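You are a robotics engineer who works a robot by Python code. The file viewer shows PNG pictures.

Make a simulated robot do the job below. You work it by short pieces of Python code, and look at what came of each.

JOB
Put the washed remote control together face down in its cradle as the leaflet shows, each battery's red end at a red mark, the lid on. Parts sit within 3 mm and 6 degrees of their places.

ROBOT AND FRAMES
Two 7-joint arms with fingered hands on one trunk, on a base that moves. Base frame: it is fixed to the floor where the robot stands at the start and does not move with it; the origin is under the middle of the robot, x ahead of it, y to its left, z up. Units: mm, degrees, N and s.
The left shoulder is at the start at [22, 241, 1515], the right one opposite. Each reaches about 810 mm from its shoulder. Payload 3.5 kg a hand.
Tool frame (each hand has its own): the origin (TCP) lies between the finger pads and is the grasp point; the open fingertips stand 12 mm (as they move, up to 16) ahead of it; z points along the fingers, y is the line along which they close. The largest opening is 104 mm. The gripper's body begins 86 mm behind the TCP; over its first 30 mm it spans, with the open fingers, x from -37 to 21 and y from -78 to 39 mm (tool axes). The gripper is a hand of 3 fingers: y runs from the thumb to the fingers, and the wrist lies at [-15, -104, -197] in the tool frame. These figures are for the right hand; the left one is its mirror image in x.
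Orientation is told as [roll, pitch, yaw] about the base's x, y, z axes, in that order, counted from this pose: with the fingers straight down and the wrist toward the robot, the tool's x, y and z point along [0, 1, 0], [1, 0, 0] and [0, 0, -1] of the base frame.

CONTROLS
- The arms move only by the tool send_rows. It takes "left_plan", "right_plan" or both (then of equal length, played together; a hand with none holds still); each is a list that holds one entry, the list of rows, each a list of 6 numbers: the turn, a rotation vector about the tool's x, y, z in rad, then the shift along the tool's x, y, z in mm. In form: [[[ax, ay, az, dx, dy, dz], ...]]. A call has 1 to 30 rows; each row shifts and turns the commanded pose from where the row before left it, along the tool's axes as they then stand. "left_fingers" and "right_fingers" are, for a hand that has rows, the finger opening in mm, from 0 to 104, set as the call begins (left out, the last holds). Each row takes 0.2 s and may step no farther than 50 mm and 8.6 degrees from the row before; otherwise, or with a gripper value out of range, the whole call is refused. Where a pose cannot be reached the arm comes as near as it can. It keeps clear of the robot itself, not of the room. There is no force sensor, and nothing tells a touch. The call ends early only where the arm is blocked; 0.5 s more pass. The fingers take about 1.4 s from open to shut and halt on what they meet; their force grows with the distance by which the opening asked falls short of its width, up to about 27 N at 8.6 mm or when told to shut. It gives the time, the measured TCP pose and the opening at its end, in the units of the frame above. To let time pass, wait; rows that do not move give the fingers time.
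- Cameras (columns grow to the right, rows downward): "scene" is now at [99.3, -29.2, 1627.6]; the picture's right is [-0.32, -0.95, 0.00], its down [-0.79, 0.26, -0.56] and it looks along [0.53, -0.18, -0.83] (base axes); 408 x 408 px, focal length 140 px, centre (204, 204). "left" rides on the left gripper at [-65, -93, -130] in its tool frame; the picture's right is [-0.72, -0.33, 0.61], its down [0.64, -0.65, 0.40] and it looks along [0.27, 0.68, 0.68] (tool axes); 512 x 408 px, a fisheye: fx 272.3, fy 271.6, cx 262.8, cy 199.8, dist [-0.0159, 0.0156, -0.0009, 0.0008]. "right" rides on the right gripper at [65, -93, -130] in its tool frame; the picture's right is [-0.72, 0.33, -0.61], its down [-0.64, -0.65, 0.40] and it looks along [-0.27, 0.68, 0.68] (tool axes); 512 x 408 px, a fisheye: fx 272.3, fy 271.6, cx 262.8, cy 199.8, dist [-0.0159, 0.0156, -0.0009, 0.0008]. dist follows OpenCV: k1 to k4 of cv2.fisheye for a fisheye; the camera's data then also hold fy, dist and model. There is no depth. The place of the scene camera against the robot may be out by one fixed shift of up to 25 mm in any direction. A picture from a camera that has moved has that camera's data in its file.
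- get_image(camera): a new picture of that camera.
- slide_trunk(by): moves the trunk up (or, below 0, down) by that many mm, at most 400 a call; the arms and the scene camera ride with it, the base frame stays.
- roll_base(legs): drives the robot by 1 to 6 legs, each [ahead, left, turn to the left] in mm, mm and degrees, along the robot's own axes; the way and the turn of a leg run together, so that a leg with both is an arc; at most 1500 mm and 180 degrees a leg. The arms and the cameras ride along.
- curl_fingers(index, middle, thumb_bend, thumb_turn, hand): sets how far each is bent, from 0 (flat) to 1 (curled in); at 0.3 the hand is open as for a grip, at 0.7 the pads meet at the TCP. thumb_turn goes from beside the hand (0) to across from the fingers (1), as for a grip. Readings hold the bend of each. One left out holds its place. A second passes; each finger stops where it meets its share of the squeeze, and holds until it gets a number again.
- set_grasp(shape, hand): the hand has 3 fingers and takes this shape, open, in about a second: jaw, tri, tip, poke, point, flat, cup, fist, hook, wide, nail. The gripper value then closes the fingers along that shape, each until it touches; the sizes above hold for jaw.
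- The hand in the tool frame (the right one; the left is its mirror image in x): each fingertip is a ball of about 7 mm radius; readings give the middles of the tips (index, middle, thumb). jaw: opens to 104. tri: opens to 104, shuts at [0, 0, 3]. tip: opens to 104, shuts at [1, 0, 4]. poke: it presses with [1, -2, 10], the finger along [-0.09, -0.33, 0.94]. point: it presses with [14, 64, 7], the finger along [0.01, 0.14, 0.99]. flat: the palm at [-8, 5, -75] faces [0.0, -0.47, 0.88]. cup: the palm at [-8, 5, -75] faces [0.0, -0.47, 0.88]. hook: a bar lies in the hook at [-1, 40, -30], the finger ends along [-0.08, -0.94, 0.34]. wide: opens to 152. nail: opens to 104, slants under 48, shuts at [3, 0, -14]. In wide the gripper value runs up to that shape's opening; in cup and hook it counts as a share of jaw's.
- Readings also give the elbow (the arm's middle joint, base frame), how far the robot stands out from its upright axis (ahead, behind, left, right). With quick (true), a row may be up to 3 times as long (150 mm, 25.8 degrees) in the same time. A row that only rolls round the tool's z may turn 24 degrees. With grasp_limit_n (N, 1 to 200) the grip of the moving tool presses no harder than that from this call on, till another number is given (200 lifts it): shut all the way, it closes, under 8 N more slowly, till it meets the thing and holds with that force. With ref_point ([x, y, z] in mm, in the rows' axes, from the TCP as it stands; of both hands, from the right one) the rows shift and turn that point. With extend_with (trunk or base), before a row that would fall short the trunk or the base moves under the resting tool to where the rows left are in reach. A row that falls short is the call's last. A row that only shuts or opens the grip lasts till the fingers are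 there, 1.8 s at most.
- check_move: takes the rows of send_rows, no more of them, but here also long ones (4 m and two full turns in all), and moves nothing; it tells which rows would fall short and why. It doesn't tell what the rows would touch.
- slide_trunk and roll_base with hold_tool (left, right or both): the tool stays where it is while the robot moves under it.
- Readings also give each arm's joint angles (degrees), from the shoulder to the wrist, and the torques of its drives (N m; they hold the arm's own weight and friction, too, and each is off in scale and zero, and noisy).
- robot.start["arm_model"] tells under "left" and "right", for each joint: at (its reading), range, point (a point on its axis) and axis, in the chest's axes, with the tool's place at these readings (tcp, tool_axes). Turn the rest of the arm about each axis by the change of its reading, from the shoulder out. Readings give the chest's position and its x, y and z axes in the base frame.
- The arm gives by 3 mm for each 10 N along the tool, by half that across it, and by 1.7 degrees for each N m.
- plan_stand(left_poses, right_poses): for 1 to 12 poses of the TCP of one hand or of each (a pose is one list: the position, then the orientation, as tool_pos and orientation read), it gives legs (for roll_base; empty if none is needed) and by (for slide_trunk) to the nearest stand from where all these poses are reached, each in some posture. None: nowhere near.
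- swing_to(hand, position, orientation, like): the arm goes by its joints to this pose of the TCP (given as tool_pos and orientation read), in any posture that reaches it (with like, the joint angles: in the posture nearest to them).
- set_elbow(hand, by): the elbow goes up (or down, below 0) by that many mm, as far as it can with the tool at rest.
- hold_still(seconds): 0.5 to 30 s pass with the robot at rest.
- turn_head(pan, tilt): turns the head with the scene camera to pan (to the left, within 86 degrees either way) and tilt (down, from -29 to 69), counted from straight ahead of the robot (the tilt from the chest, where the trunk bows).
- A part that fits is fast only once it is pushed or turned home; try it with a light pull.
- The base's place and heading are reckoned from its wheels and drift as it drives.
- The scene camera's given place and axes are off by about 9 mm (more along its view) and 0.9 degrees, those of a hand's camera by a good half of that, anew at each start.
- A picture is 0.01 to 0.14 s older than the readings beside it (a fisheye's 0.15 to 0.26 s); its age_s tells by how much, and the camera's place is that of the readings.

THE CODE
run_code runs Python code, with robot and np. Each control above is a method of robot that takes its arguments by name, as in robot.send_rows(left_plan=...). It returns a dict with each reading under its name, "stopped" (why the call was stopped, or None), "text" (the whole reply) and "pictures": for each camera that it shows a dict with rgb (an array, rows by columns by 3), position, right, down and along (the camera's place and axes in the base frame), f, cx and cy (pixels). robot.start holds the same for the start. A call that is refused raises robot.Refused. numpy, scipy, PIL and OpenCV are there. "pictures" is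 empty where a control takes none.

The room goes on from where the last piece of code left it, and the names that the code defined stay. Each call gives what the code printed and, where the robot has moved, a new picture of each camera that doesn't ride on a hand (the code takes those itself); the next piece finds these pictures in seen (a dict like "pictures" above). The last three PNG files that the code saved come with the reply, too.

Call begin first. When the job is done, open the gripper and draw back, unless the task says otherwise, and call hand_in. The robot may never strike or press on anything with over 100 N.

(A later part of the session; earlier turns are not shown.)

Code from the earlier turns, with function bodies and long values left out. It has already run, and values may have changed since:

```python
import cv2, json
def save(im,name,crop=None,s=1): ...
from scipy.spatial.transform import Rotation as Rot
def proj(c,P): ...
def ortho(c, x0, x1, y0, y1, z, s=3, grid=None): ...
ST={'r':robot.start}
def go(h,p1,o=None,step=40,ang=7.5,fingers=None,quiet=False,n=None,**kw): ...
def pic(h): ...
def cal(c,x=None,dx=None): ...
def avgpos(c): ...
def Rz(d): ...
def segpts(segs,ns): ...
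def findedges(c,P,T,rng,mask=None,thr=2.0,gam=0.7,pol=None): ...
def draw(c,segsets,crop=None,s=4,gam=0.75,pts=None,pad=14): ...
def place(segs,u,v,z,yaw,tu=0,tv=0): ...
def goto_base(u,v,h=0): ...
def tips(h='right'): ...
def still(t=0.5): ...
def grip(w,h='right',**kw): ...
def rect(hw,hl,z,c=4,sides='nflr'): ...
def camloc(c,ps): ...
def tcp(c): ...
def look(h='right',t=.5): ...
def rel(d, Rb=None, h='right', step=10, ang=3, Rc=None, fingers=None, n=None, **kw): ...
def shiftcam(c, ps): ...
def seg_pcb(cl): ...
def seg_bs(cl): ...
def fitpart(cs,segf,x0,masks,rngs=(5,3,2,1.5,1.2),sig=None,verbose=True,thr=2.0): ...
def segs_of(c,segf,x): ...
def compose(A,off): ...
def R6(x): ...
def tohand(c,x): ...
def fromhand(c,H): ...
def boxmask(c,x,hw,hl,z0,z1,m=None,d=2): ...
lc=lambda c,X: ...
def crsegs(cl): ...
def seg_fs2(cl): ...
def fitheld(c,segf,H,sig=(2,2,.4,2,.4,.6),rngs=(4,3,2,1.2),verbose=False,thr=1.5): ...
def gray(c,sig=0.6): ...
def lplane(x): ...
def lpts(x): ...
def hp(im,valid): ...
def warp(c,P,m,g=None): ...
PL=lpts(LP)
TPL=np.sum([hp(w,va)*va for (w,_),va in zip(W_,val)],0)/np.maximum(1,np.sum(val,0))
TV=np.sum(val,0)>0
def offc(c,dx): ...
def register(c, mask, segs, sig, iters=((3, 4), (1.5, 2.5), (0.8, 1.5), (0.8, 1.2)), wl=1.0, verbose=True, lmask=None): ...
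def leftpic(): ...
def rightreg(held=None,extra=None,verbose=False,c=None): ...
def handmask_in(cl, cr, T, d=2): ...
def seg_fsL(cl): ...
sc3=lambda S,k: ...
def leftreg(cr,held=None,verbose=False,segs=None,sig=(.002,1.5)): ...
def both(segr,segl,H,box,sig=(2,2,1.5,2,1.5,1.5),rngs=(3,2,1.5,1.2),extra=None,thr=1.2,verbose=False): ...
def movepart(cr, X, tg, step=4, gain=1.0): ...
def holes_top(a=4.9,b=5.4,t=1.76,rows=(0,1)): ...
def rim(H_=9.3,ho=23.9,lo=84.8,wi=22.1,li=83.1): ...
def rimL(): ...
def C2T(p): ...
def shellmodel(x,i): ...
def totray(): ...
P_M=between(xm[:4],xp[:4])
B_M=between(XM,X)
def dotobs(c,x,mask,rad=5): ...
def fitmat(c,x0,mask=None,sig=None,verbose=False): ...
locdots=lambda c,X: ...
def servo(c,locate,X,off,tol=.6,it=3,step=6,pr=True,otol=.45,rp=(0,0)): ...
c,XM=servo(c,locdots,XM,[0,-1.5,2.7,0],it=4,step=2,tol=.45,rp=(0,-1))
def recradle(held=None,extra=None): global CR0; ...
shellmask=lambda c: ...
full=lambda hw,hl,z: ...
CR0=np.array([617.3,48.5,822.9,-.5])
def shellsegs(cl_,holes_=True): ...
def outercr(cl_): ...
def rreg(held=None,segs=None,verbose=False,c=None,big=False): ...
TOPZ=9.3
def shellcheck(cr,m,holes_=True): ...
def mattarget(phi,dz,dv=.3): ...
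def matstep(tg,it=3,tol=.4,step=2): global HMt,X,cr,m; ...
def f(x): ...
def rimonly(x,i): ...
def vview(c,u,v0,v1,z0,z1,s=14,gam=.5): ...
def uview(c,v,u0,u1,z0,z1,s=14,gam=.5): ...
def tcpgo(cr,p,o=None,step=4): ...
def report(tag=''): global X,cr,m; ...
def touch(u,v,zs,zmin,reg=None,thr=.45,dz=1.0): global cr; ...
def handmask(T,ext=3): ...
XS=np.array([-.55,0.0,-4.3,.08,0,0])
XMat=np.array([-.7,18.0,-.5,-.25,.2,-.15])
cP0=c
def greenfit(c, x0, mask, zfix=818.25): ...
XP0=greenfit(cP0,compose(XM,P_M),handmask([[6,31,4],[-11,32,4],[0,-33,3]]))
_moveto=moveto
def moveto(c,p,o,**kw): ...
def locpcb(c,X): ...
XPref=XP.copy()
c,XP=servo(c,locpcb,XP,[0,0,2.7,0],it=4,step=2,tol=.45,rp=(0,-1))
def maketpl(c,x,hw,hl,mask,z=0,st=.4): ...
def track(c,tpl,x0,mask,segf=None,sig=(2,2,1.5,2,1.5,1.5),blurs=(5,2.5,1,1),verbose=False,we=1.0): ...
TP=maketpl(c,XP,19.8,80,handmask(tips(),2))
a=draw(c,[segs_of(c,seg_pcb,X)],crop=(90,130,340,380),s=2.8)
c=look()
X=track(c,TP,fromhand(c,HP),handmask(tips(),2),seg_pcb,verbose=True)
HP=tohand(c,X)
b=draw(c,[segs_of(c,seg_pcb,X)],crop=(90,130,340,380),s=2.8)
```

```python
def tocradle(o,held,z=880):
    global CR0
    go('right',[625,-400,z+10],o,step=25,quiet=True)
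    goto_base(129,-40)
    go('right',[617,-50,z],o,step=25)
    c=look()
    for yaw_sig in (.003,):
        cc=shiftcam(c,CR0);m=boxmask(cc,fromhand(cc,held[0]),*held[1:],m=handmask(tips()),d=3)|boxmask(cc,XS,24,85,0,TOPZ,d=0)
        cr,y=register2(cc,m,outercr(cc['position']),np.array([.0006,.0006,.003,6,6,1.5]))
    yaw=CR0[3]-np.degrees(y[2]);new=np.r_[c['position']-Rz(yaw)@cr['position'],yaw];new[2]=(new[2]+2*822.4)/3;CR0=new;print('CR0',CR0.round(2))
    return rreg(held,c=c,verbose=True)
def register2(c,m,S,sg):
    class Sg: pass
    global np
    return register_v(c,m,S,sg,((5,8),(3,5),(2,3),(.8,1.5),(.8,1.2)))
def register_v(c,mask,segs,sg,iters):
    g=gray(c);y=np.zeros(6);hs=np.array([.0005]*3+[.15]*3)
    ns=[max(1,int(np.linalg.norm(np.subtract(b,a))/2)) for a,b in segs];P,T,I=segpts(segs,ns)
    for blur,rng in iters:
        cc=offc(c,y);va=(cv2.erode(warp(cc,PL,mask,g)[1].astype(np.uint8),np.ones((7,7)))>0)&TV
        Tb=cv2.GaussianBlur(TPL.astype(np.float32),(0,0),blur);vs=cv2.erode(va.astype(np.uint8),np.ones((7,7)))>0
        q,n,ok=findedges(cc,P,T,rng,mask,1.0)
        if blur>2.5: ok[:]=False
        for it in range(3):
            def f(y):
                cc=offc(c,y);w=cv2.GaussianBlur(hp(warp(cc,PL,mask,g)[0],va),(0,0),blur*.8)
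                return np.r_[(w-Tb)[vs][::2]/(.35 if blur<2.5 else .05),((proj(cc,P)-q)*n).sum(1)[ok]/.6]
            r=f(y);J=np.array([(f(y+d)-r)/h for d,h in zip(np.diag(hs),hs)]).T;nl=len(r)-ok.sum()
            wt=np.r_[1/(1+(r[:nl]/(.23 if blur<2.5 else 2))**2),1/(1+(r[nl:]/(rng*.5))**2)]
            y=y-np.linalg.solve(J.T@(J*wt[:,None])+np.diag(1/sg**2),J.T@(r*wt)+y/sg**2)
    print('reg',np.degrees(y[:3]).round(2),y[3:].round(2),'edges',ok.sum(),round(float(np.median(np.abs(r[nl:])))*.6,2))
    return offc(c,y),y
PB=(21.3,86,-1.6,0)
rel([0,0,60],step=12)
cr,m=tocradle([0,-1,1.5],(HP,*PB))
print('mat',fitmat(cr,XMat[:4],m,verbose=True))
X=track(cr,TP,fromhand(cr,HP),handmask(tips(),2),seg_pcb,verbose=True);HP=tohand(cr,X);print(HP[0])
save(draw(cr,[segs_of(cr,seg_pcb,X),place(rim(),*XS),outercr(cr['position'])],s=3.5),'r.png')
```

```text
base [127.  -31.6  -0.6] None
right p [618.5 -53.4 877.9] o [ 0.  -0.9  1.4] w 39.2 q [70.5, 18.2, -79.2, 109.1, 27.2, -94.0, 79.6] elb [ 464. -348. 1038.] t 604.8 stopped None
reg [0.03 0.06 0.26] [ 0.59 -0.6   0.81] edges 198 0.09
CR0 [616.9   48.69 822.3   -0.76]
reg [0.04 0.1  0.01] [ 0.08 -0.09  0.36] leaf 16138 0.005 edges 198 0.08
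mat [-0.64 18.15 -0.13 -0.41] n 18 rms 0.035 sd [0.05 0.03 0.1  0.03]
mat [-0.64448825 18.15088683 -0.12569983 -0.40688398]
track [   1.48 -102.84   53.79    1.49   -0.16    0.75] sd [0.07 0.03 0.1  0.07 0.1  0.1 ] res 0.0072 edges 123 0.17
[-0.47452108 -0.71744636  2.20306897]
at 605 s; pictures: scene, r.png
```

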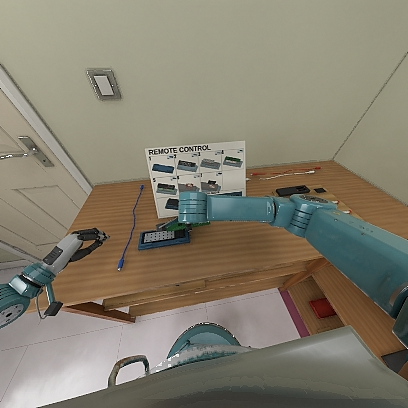

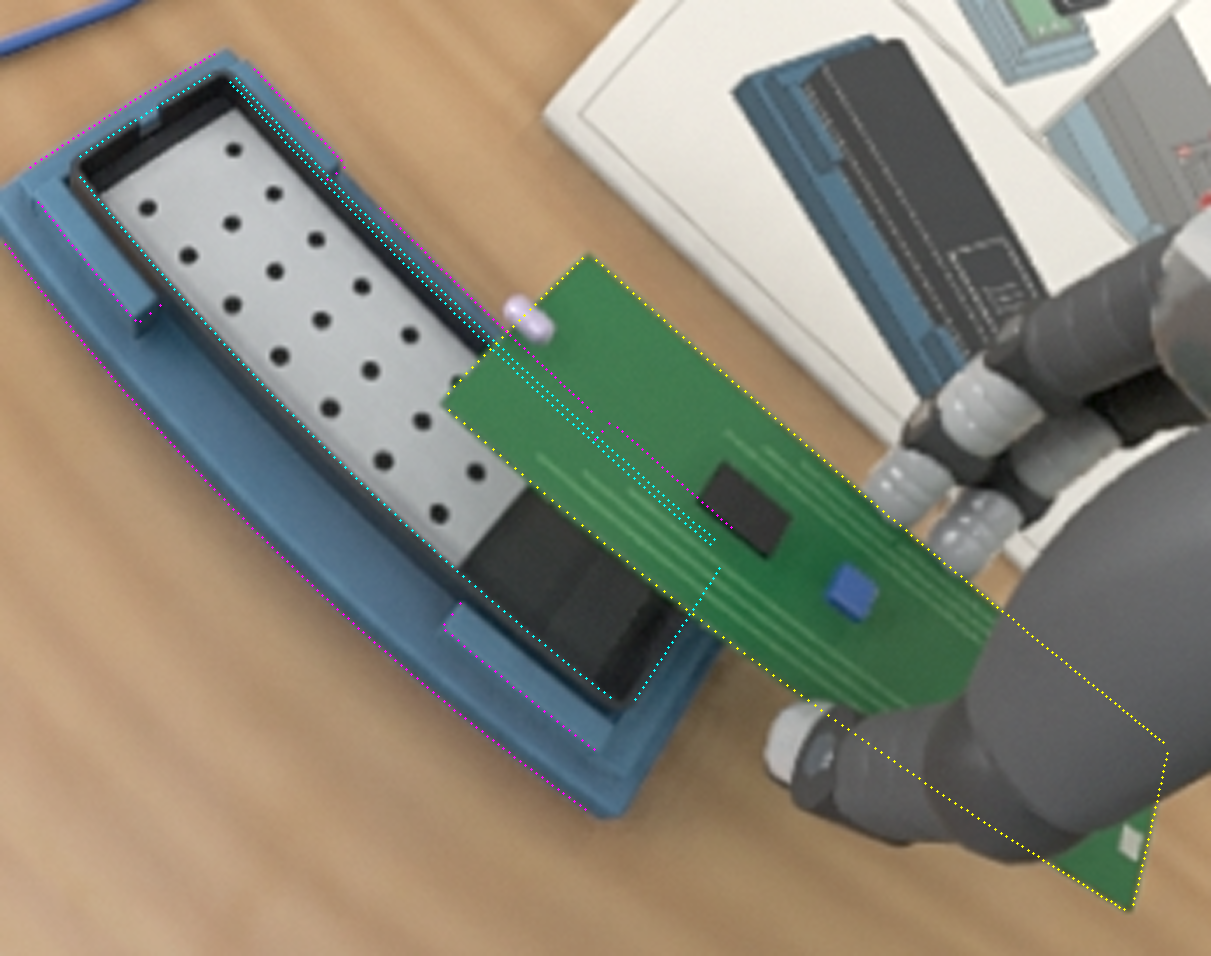

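```python
XS=np.array([-.55,0.1,-4.2,-.05,0,0])
def pcbtarget(phi,dz,dv=.4):
    Rm=Rot.from_euler('xyz',[-phi,0,XS[3]],degrees=True).as_matrix();piv=np.r_[XS[:2],-.4+dz]+Rz(XS[3])@[0,76+dv,0]
    return np.r_[piv-Rm@[0,76,-1.6],XS[3],-phi,0]
def pcbstep(tg,it=3,tol=.4,step=2,gain=.8):
    global cr,X,HP,m
    for k in range(it):
        HP=movepart(cr,X,tg,step=step,gain=1 if abs(X[4]-tg[4])>2 else gain)
        cr,m=rreg((HP,*PB));X=track(cr,TP,fromhand(cr,HP),handmask(tips(),2),seg_pcb);e=X-tg
        ends=[(X[:3]+R6(X)@[0,s_*82,-1.6]-(tg[:3]+R6(tg)@[0,s_*82,-1.6])).round(2) for s_ in(1,-1)]
        print('err',e.round(2),'ends',*ends,'inhand',tohand(cr,X)[0].round(2),'tq',ST['r']['right_joint torques'])
        if np.abs(e[:2]).max()<tol and abs(e[2])<.7 and abs(e[3])<.2: break
pcbstep(pcbtarget(10,24),it=2,step=12)
print(fitmat(cr,XMat[:4],m,sig=[1,1,1,.2],verbose=True) if len(dotobs(cr,XMat,m)[0])>2 else 'no dots')
a=draw(cr,[place(rim(),*XS),segs_of(cr,seg_pcb,X)],crop=(80,120,340,390),s=2.9,gam=.6)
pcbstep(pcbtarget(10,8.5),it=3,step=4)
b=draw(cr,[place(rim(),*XS),segs_of(cr,seg_pcb,X)],crop=(80,120,340,390),s=2.9,gam=.6)
save(np.hstack([a,b]),'r.png');save(draw(cr,[[]],crop=(100,130,200,230),s=9,gam=.55),'s.png')
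```

```text
err [-2.19  1.88  1.89 -0.05  0.23  0.3 ] ends [-2.2   1.95  2.22] [-2.19  1.83  1.56] inhand [-0.34 -1.01  1.71] tq [10.96, -2.37, 4.65, 1.54, -0.64, -0.13, 0.21]
err [ 0.57  0.32 -0.49 -0.11  0.16  0.33] ends [ 0.64  0.36 -0.27] [ 0.48  0.29 -0.71] inhand [-0.36 -1.03  1.74] tq [11.48, -2.56, 4.58, 1.5, -0.66, -0.11, 0.21]
mat [-0.47 17.75 -0.86 -0.32] n 5 rms 0.059 sd [0.13 0.08 0.23 0.09]
[-0.46882568 17.74616634 -0.85849029 -0.3211651 ]
err [ 0.45 -0.35  0.46  0.01  0.24  0.39] ends [ 0.33 -0.29  0.8 ] [ 0.56 -0.41  0.11] inhand [-0.33 -1.02  1.72] tq [11.38, -2.59, 4.64, 1.41, -0.64, -0.14, 0.21]
err [-0.38  0.68  0.57  0.08  0.39  0.45] ends [-0.62  0.79  1.11] [-0.16  0.6   0.02] inhand [-0.34 -1.05  1.64] tq [11.26, -2.92, 4.57, 1.43, -0.65, -0.13, 0.21]
err [ 0.48  0.57 -0.29 -0.02  0.2   0.51] ends [ 0.37  0.63 -0.01] [ 0.57  0.53 -0.57] inhand [-0.33 -1.08  1.61] tq [11.28, -2.84, 4.55, 1.44, -0.65, -0.13, 0.21]
at 613 s; pictures: scene, r.png, s.png
```

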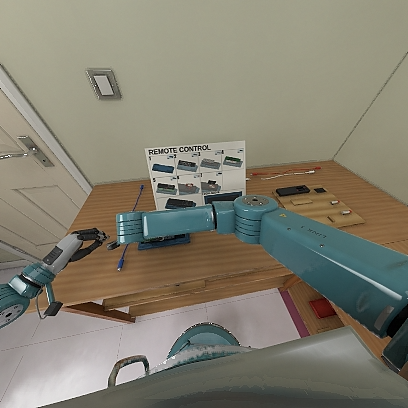

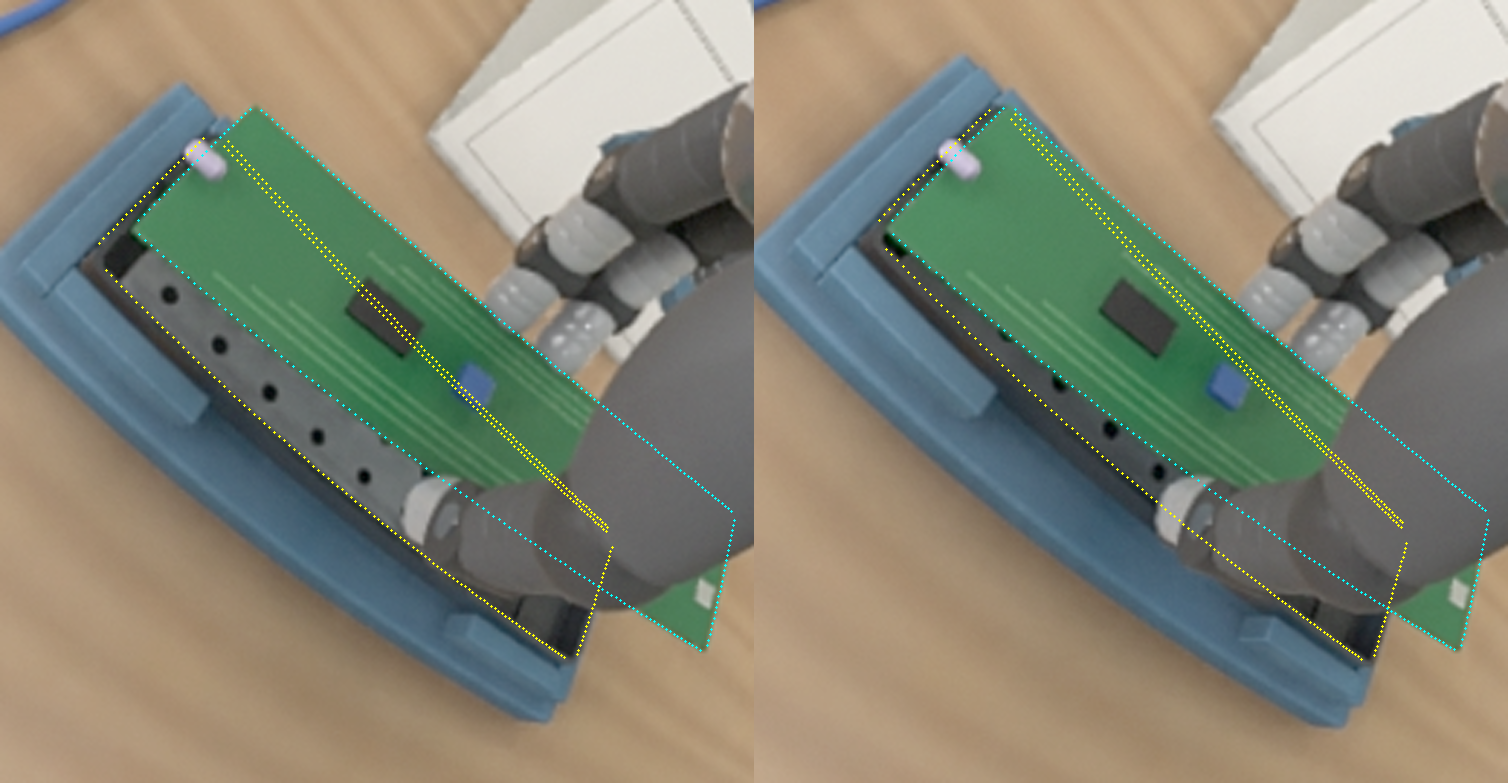

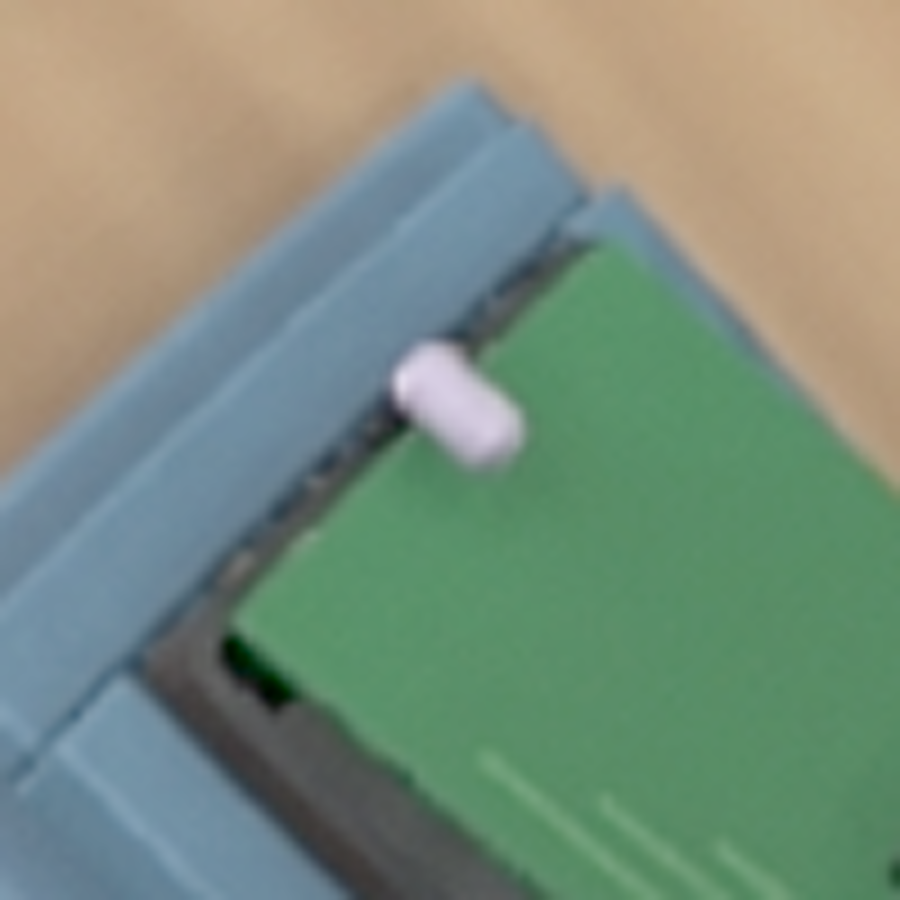

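```python
def movepart(cr,X,tg,step=4,gain=1.0,db=.3):
    H=tohand(cr,X);p,Rr=tcp(cr);eo=np.array([X[4]-tg[4],X[5]-tg[5],(X[3]-tg[3]+180)%360-180]);eo=np.where(np.abs(eo)>[.45,.7,.15],eo*gain,0)
    Rb=Rot.from_euler('xyz',-eo,degrees=True).as_matrix()@Rr;d=np.array(tg[:3])-Rb@H[0]-p
    d=np.sign(d)*np.maximum(np.abs(d)-db,np.abs(d)*.3)
    rel(d,Rb,Rc=Rr,step=step,ang=1.5);return H
pcbstep(pcbtarget(10,7.3,0),it=4,step=1,tol=.33)
pcbstep(pcbtarget(10,4,0),it=2,step=1)
a=draw(cr,[[]],crop=(100,130,200,230),s=7,gam=.55)
pcbstep(pcbtarget(10,1.5,0.1),it=2,step=1)
b=draw(cr,[[]],crop=(100,130,200,230),s=7,gam=.55)
save(np.hstack([a,b]),'r.png')
cl=pic('left');save(draw(cl,[[]],crop=(375,100,505,255),s=6,gam=.6),'l.png')
```

```text
err [0.38 0.06 0.39 0.05 0.3  0.41] ends [0.2  0.14 0.81] [ 0.53 -0.01 -0.03] inhand [-0.36 -1.01  1.71] tq [11.3, -2.88, 4.55, 1.3, -0.64, -0.13, 0.21]
err [-0.5   1.1   0.59  0.03  0.27  0.46] ends [-0.67  1.18  0.97] [-0.36  1.04  0.2 ] inhand [-0.33 -1.09  1.59] tq [11.24, -2.93, 4.55, 1.44, -0.66, -0.13, 0.21]
err [ 0.38 -0.07  0.38  0.02  0.23  0.39] ends [ 0.24 -0.01  0.71] [ 0.48 -0.12  0.05] inhand [-0.35 -1.02  1.7 ] tq [11.36, -2.83, 4.57, 1.39, -0.66, -0.14, 0.21]
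err [ 0.36 -0.06  0.36  0.04  0.26  0.37] ends [0.21 0.01 0.72] [ 0.49 -0.11 -0.01] inhand [-0.35 -0.98  1.76] tq [11.29, -2.95, 4.59, 1.39, -0.64, -0.13, 0.21]
err [ 0.25 -0.94  0.52  0.04  0.35  0.56] ends [ 0.05 -0.84  1.02] [ 0.43 -1.01  0.03] inhand [-0.27 -1.2   1.44] tq [11.39, -3.13, 4.53, 1.45, -0.64, -0.13, 0.22]
err [ 0.27 -0.89 -0.75 -0.02  0.32  0.38] ends [ 0.2  -0.8  -0.31] [ 0.33 -0.96 -1.21] inhand [-0.3  -1.09  1.64] tq [11.32, -3.03, 4.56, 1.47, -0.65, -0.14, 0.21]
err [-0.68 -0.86  0.37 -0.12  0.12  0.17] ends [-0.56 -0.83  0.54] [-0.81 -0.88  0.2 ] inhand [-0.37 -0.95  1.85] tq [11.35, -3.04, 4.53, 1.42, -0.65, -0.13, 0.21]
err [ 0.05  0.34 -0.31 -0.23 -0.07 -0.12] ends [ 0.4   0.31 -0.42] [-0.29  0.35 -0.21] inhand [-0.48 -0.73  2.19] tq [11.31, -2.84, 4.5, 1.54, -0.65, -0.12, 0.22]
at 621 s; pictures: scene, r.png, l.png
```

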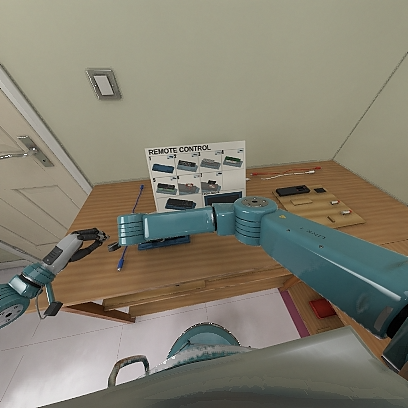

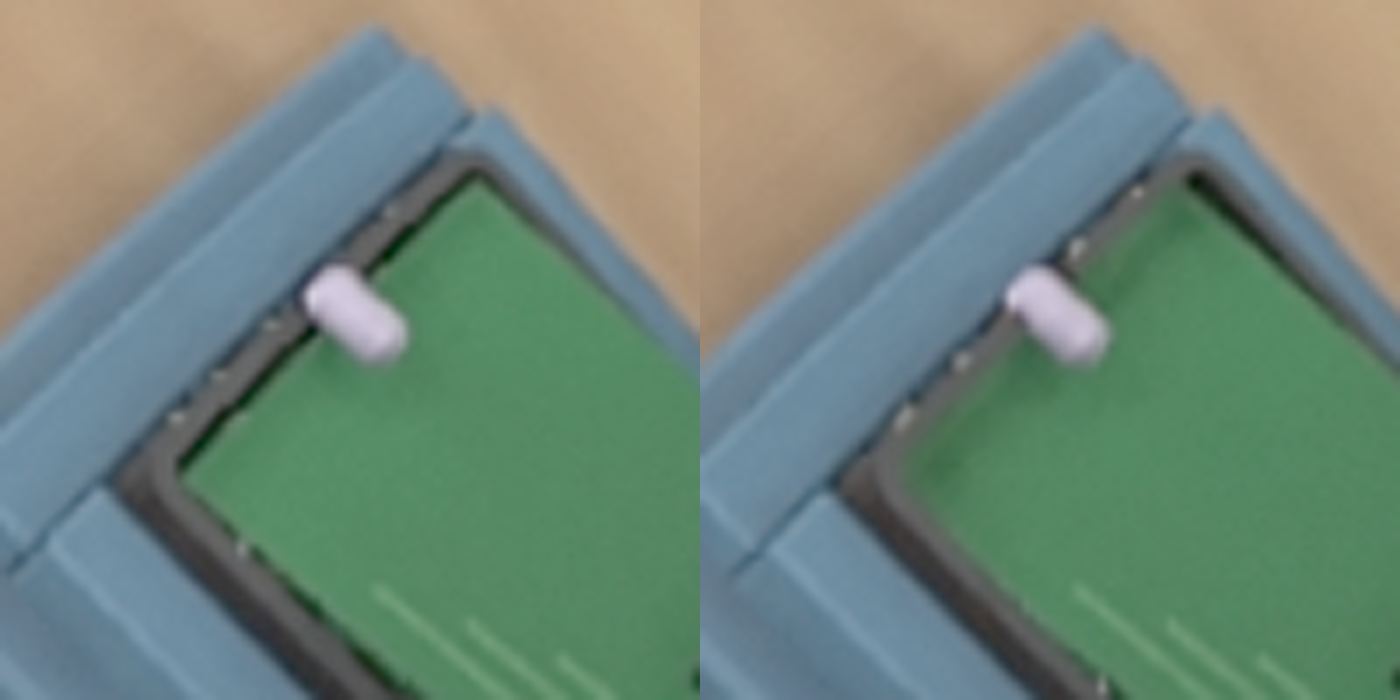

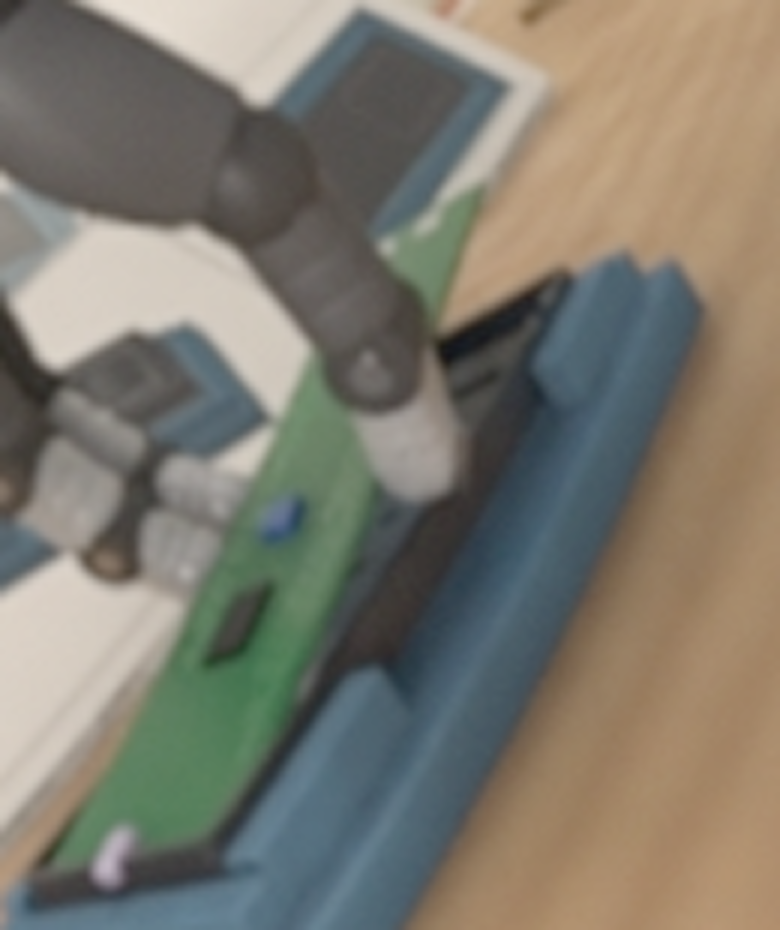

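```python
grip(49)
c=look();a=draw(c,[[]],crop=(80,120,340,390),s=2.9,gam=.6)
rel([0,0,20],step=5)
go('right',C2T([35,-50,55]),[0,0,0],quiet=True,step=25);cr,m=rreg(verbose=True)
XPc=np.r_[XS[:2],1.2,XS[3],0,0]
save(a,'s.png');save(draw(cr,[place(rect(21.27,81.8,0,0),*XPc)],s=5,gam=.6,pad=22),'r.png')
cl=pic('left');save(draw(cl,[[]],crop=(375,100,505,255),s=6,gam=.6),'l.png')
```

```text
grip 49 -> 47.8 [[6.6, 31.9, 3.9], [-11.4, 31.8, 4.7], [0.4, -31.8, 3.3]] [0.51, 0.51, 0.53, 1.0]
reg [-0.04  0.01  0.1 ] [ 0.03  0.73 -0.1 ] leaf 11051 0.006 edges 195 0.14
at 626 s; pictures: scene, s.png, r.png, l.png
```

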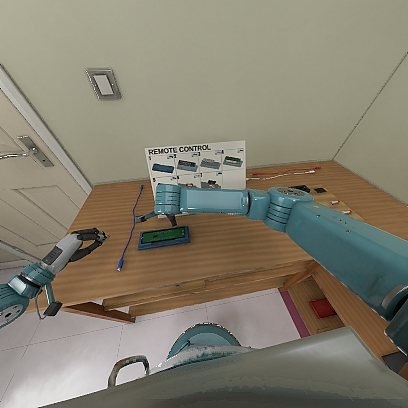

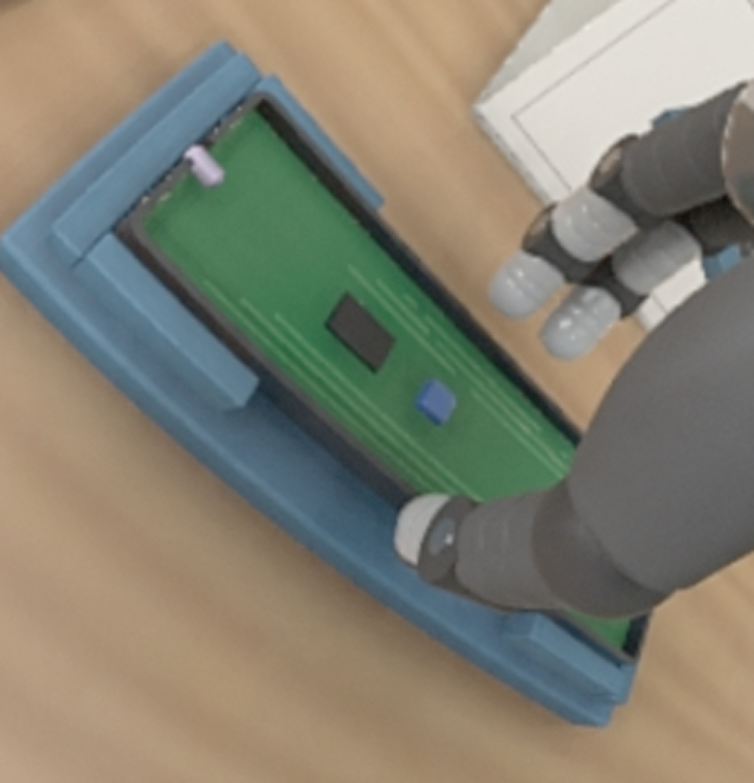

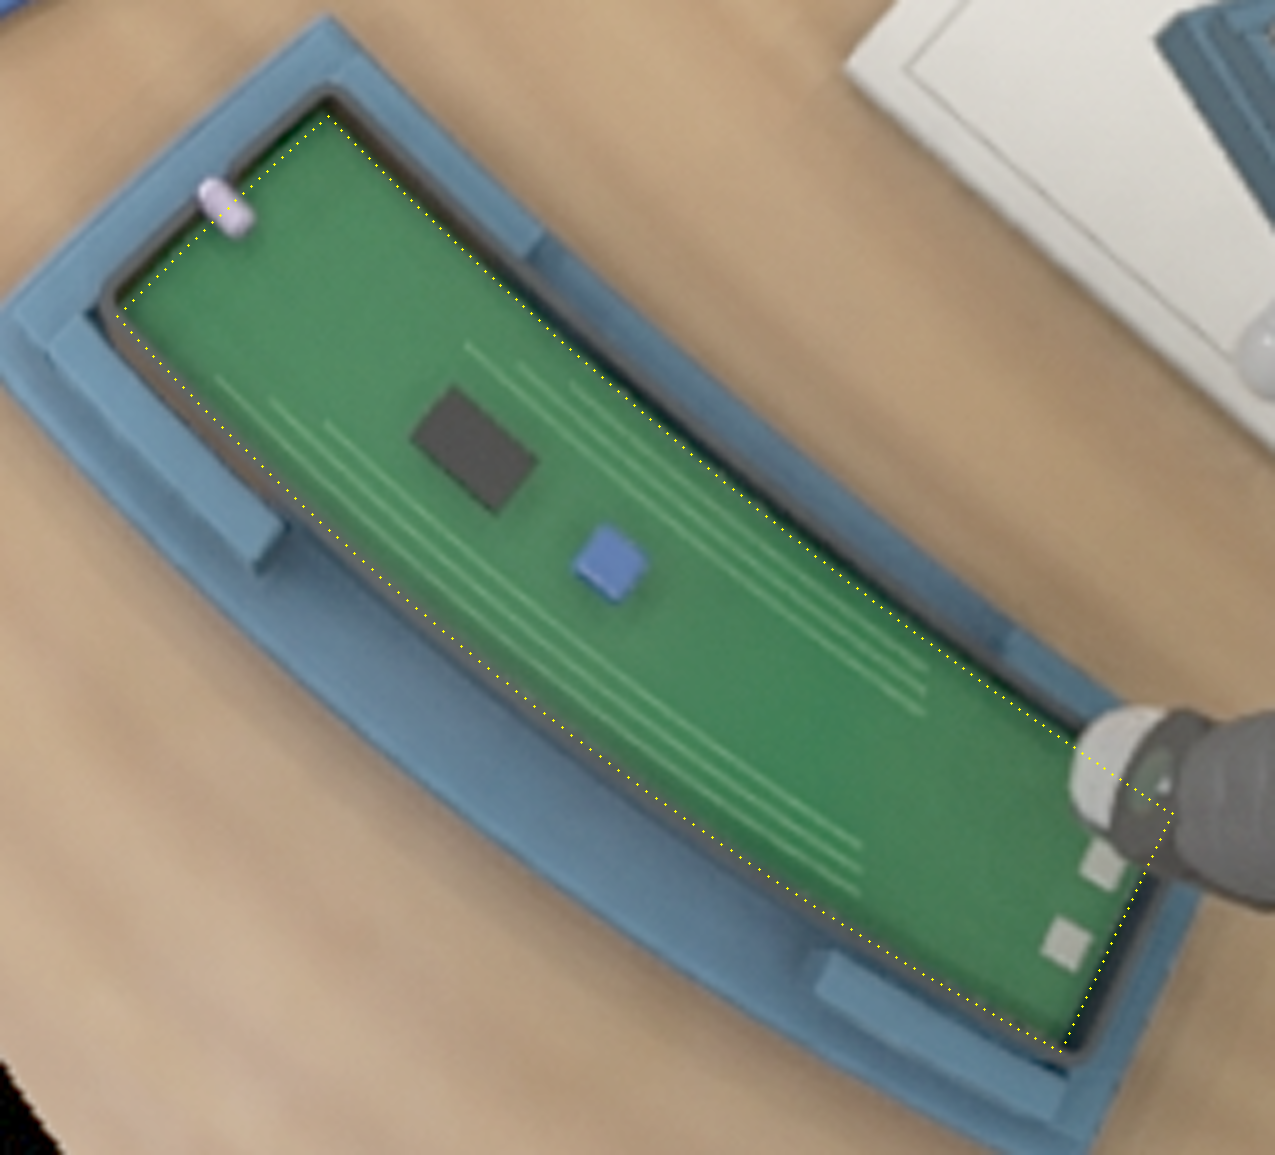

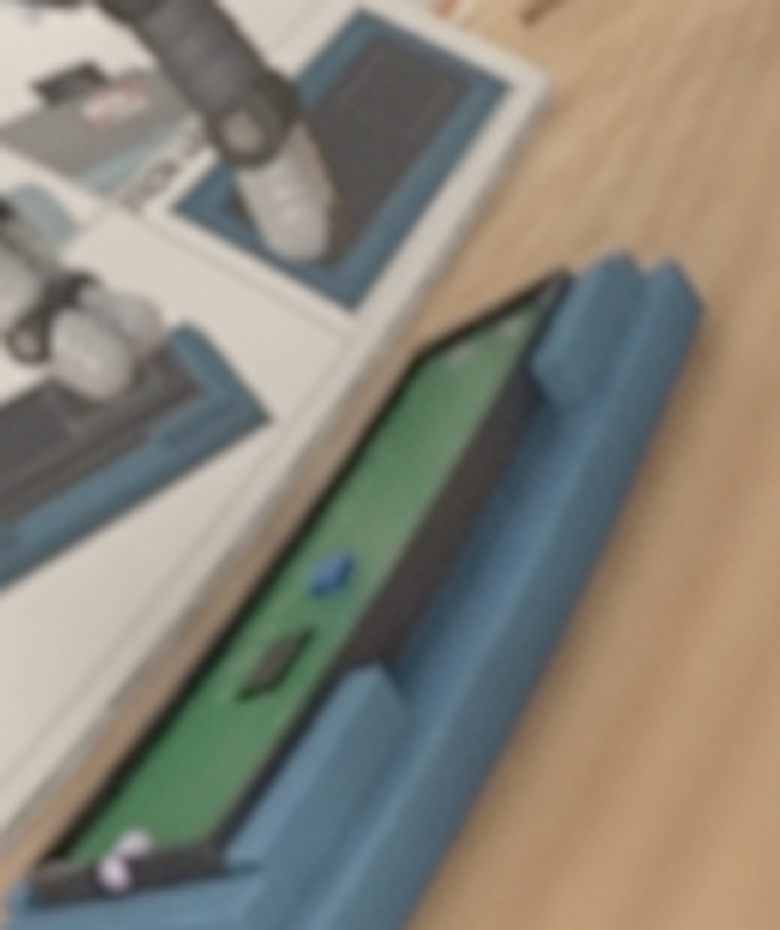

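```python
TP2=maketpl(cP0,XP0,19.0,79,handmask([[6,31,4],[-11,32,4],[0,-33,3]],2))
X=track(cr,TP2,XPc,handmask(tips(),2),None,verbose=True)
go('right',C2T([0,-20,45]),[0,0,0],quiet=True,step=25);cr,m=rreg(verbose=True)
X=track(cr,TP,XPc,handmask(tips(),2),None,verbose=True);X=track(cr,TP2,XPc,handmask(tips(),2),None,verbose=True);XPc=X
totray()
go('right',[760,-660,890],[0,0,0],fingers=56)
c=look();XB0=compose(XM,B_M)
def darkfit(c,x0,ztop,hw,hl,rng=14):
    o=ortho(c,x0[0]-hw-rng,x0[0]+hw+rng,x0[1]-hl-rng,x0[1]+hl+rng,ztop,2).astype(float);g=(o.max(2)<80)&(o.max(2)-o.min(2)<22)
    rows=np.nonzero(g[:,2*rng+20:2*rng+int(hl*1.6)].mean(1)>.6)[0];u=x0[0]+hw+rng-rows.min()/2-hw
    cc=np.nonzero(g[rows.min()+10:rows.min()+int(3*hw)].mean(0)>.6)[0];v=x0[1]+hl+rng-cc.min()/2-hl;return u,v
u,v=darkfit(c,XB0,825.9,24,85);print(u,v,XB0)
XB=fitpart(c,seg_bs,[u,v,811.1,XB0[3]],handmask(tips()),rngs=(3,2,1.5,1.2),sig=[2,2,.7,1])
save(draw(c,[segs_of(c,seg_bs,XB)],s=4,gam=.55),'r.png')
```

```text
track [-0.13  0.97  0.38  0.37  0.42  0.11] sd [0.04 0.04 0.13 0.04 0.15 0.17] res 0.0105 edges 0 
reg [0.05 0.16 0.07] [ 1.21  0.37 -0.99] leaf 9891 0.007 edges 226 0.25
track [ 0.03  1.09 -0.93  0.22 -0.53  0.47] sd [0.11 0.05 0.2  0.1  0.19 0.17] res 0.0155 edges 0 
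track [-0.44  0.42  0.13  0.46  0.15  0.11] sd [0.08 0.04 0.16 0.08 0.16 0.16] res 0.0129 edges 0 
base [ 132.8 -280.     0.3] None
right p [ 759.  -660.5  888.5] o [-0.1  0.  -0. ] w 54.2 q [75.0, 56.4, -70.7, 80.7, 60.5, -53.5, 28.7] elb [ 385. -758. 1107.] t 634.1 stopped None
765.528156232915 -627.7661574573157 [ 773.52815623 -624.26615746  810.8793649     0.2682547 ]
fit [ 766.71 -627.    809.96   -0.14] sd [0.09 0.09 0.19 0.04] n/med [(130, 0.03)]
at 635 s; pictures: scene, r.png
```

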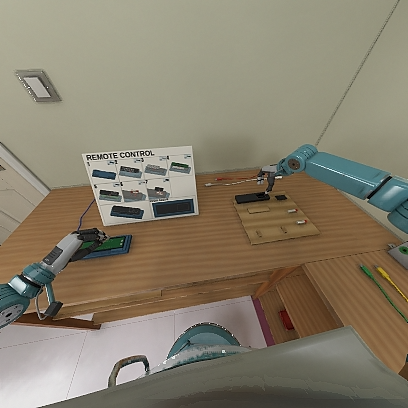

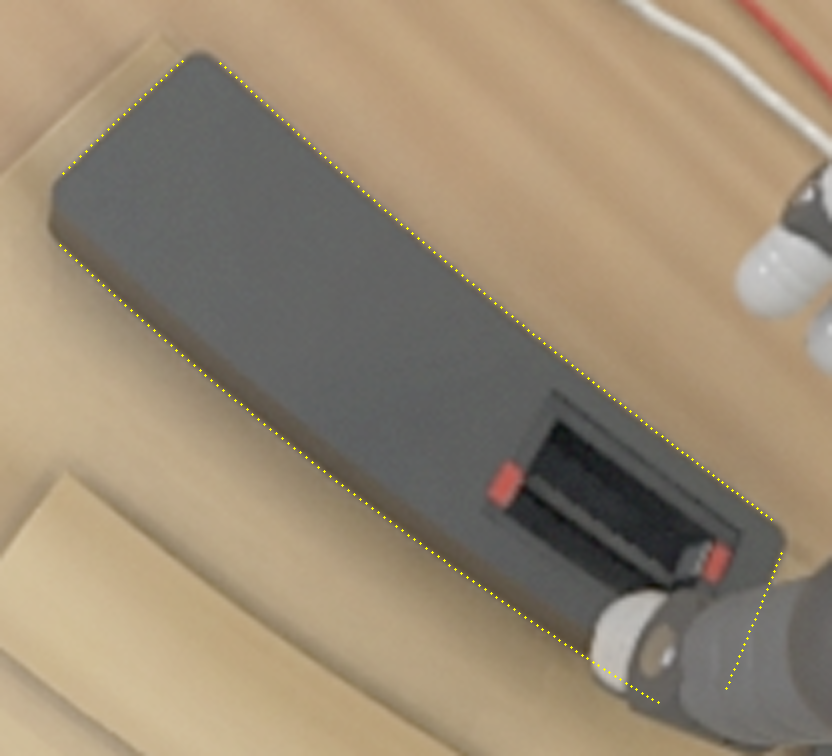

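```python
XBref=XB.copy();XBref[2]=811.1
def locbs(c,X):
    x=fitpart(c,seg_bs,XBref,handmask(tips()),rngs=(4,3,2,1.2),verbose=False,sig=[1.5,1.5,.05,.3])
    x=fitpart(c,seg_bs,x,handmask(tips()),rngs=(1.5,1.2),verbose=False,sig=[1.5,1.5,.6,.3])
    assert abs(x[2]-811.1)<2.5 and np.abs(x[:2]-XBref[:2]).max()<3.5,x
    return x
XB=locbs(c,XB)
c,XB=servo(c,locbs,XB,[0,-5,40,0],it=1,step=15,rp=(0,-.7));print(XB)
c,XB=servo(c,locbs,XB,[0,-5,28,0],it=2,step=4,rp=(0,-.7));print(XB)
c,XB=servo(c,locbs,XB,[0,-5,16,0],it=1,step=4,rp=(0,-.7));print(XB)
c,XB=servo(c,locbs,XB,[0,-5,12.8,0],it=2,step=2,rp=(0,-.7));print(XB)
cB0,XB0=c,XB.copy();print(tohand(c,XB)[0])
grip(0,grasp_limit_n=7);still(1);print(ST['r']['right_width'],tips())
c=look();X=fitpart(c,seg_bs,XB,handmask(tips()),rngs=(3,2,1.2),sig=[3,3,.01,2]);HB=tohand(c,X);print(HB[0]);cB1,XB1=c,X.copy()
X6=fitpart(c,seg_bs,np.r_[X,0,0],handmask(tips()),rngs=(1.5,1.2));print((X6-np.r_[X,0,0]).round(2))
a=draw(c,[segs_of(c,seg_bs,X)],crop=(90,120,340,380),s=2.8)
rel([0,0,8],step=2)
c=look();X=fitpart(c,seg_bs,fromhand(c,HB),handmask(tips()),rngs=(2,1.5,1.2));print((X-fromhand(c,HB)).round(2),ST['r']['right_width'],tips())
b=draw(c,[segs_of(c,seg_bs,fromhand(c,HB))],crop=(90,120,340,380),s=2.8)
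save(np.hstack([a,b]),'r.png')
```

```text
err [0.35 0.91 0.93] [-0.06  0.55  0.12] tq [11.77, 2.89, 5.43, 0.82, -0.22, 0.37, 0.2]
[ 766.4096793  -626.66839668  810.49124205   -0.13451529]
  err [-0.11  1.36  1.61] [-0.21  0.16  0.09] tq [11.92, 3.15, 5.37, 0.86, -0.22, 0.38, 0.21]
  err [-0.37 -0.11 -0.99] [-0.13  0.19  0.13] tq [11.9, 2.9, 5.35, 0.84, -0.21, 0.38, 0.2]
[ 766.5495137  -626.09251201  811.04658904   -0.15789198]
  err [ 0.53 -0.18 -0.13] [-0.1   0.18  0.17] tq [11.91, 3.59, 5.26, 0.93, -0.22, 0.38, 0.21]
[ 766.88964525 -626.23193785  811.03373633   -0.13920808]
  err [-0.09 -0.26 -0.  ] [-0.1   0.19  0.15] tq [11.9, 3.74, 5.25, 0.82, -0.21, 0.38, 0.2]
[ 766.61778603 -626.00672204  810.67645405   -0.15310135]
[ 5.28331026 -0.01237841 12.79086651]
grip 0 -> 42.9 [[6.0, 27.8, 4.6], [-11.3, 28.7, 4.5], [0.0, -30.2, 2.9]] [0.54, 0.54, 0.53, 1.0]
42.9 [[  6.   27.8   4.6]
 [-11.3  28.7   4.5]
 [  0.  -30.2   2.9]]
fit [ 766.03 -626.07  810.68   -0.62] sd [0.04 0.05 0.01 0.04] n/med [(81, 0.07)]
[ 5.20570303 -0.60084726 12.73458608]
fit [ 765.84 -626.13  810.99   -0.54    0.12    0.13] sd [0.24 0.07 0.26 0.18 0.36 0.72] n/med [(81, 0.05)]
[-0.19 -0.06  0.31  0.08  0.12  0.13]
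fit [ 765.18 -625.67  819.08   -0.53    0.52   -0.01] sd [0.24 0.07 0.26 0.18 0.36 0.72] n/med [(82, 0.05)]
[-0.28 -0.03  0.42  0.15  0.47 -0.02] 42.9 [[  6.   27.8   4.6]
 [-11.3  28.7   4.5]
 [  0.  -30.2   2.9]]
at 648 s; pictures: scene, r.png
```

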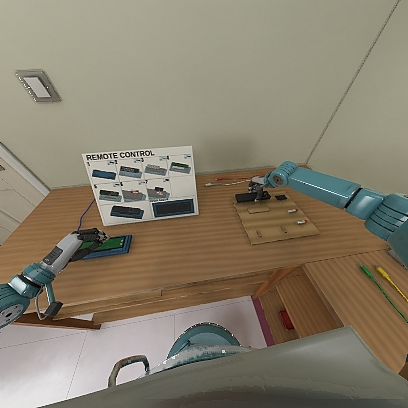

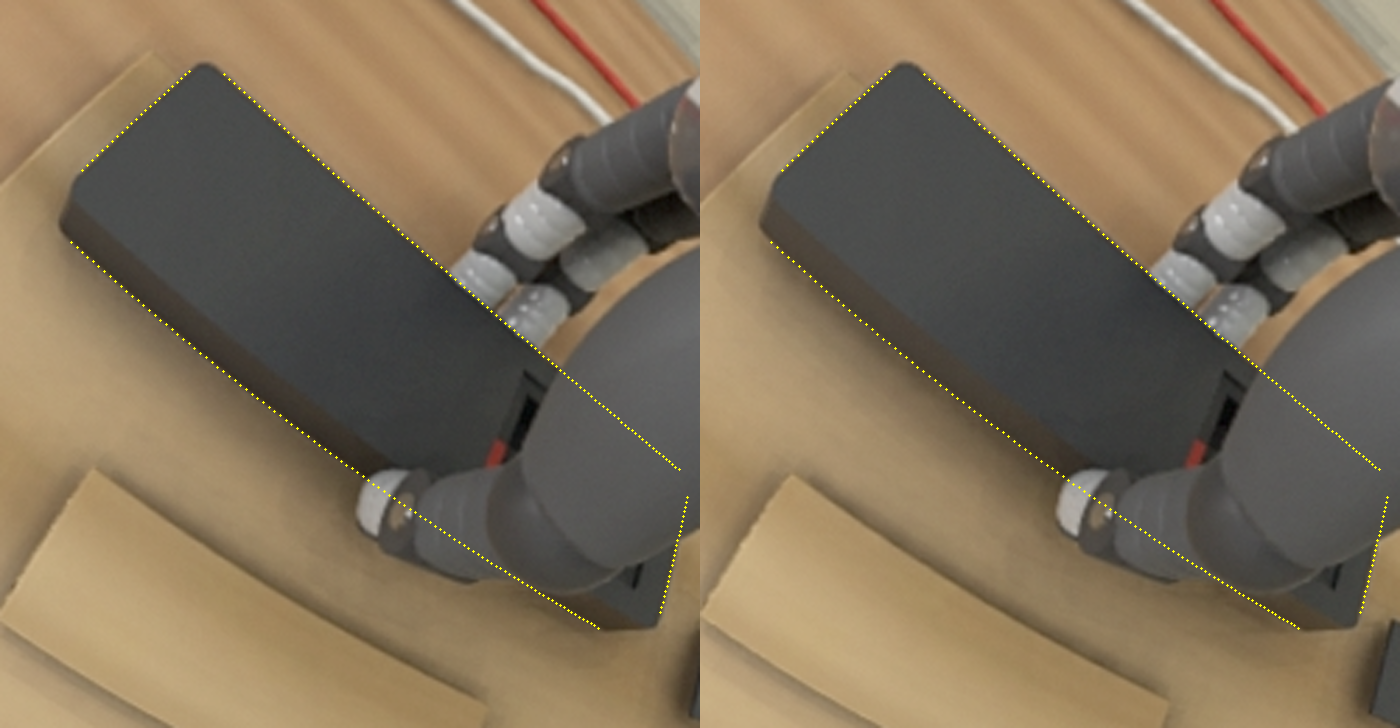

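```python
BB=(24,85,-3,15)
rel([0,0,60],step=12)
cr,m=tocradle([0,-.5,.5],(HB,*BB),z=895)
X=fitpart(cr,seg_bs,fromhand(cr,HB),handmask(tips()),rngs=(3,2,1.5,1.2));print((X-fromhand(cr,HB)).round(2),ST['r']['right_width'])
print('pcb',track(cr,TP2,XPc,m,None,verbose=True))
save(draw(cr,[segs_of(cr,seg_bs,X),place(rim(),*XS),outercr(cr['position'])],s=3.5),'r.png')
HB=tohand(cr,X)
movepart(cr,X,[-15,10,75,X[3],0,0],step=15)
cr,m=rreg((HB,*BB));cl=cal(avgpos(pic('left')));cl=shiftcam(cl,CR0)
save(draw(cl,[place(rect(24,85,0,0),*fromhand(cr,HB))],s=7,gam=.5,pad=20),'l.png')
```

```text
base [128.  -38.   -0.3] None
right p [615.1 -50.9 893.9] o [-0.2 -0.5  0.4] w 41.5 q [73.1, 17.3, -79.5, 110.3, 29.8, -97.1, 82.0] elb [ 473. -343. 1052.] t 655.9 stopped None
reg [-0.    0.05  0.23] [-1.4   1.88  0.12] edges 192 0.06
CR0 [618.42  46.41 822.32  -0.99]
reg [-0.    0.07  0.01] [ 0.07 -0.04  0.25] leaf 16010 0.005 edges 193 0.05
fit [ -2.94 -92.29  60.25  -0.73  -3.91  -5.69] sd [0.4  0.13 0.56 0.15 0.45 1.19] n/med [(80, 0.1)]
[ 0.12  0.01  1.73 -1.51 -3.89 -5.7 ] 41.5
track [ 0.37  1.66 -1.28  0.89  1.59 -0.54] sd [0.1  0.08 0.23 0.07 0.15 0.2 ] res 0.0136 edges 0 
pcb [ 0.3724839   1.65665783 -1.2835818   0.8916471   1.59421286 -0.53683275]
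at 659 s; pictures: scene, r.png, l.png
```

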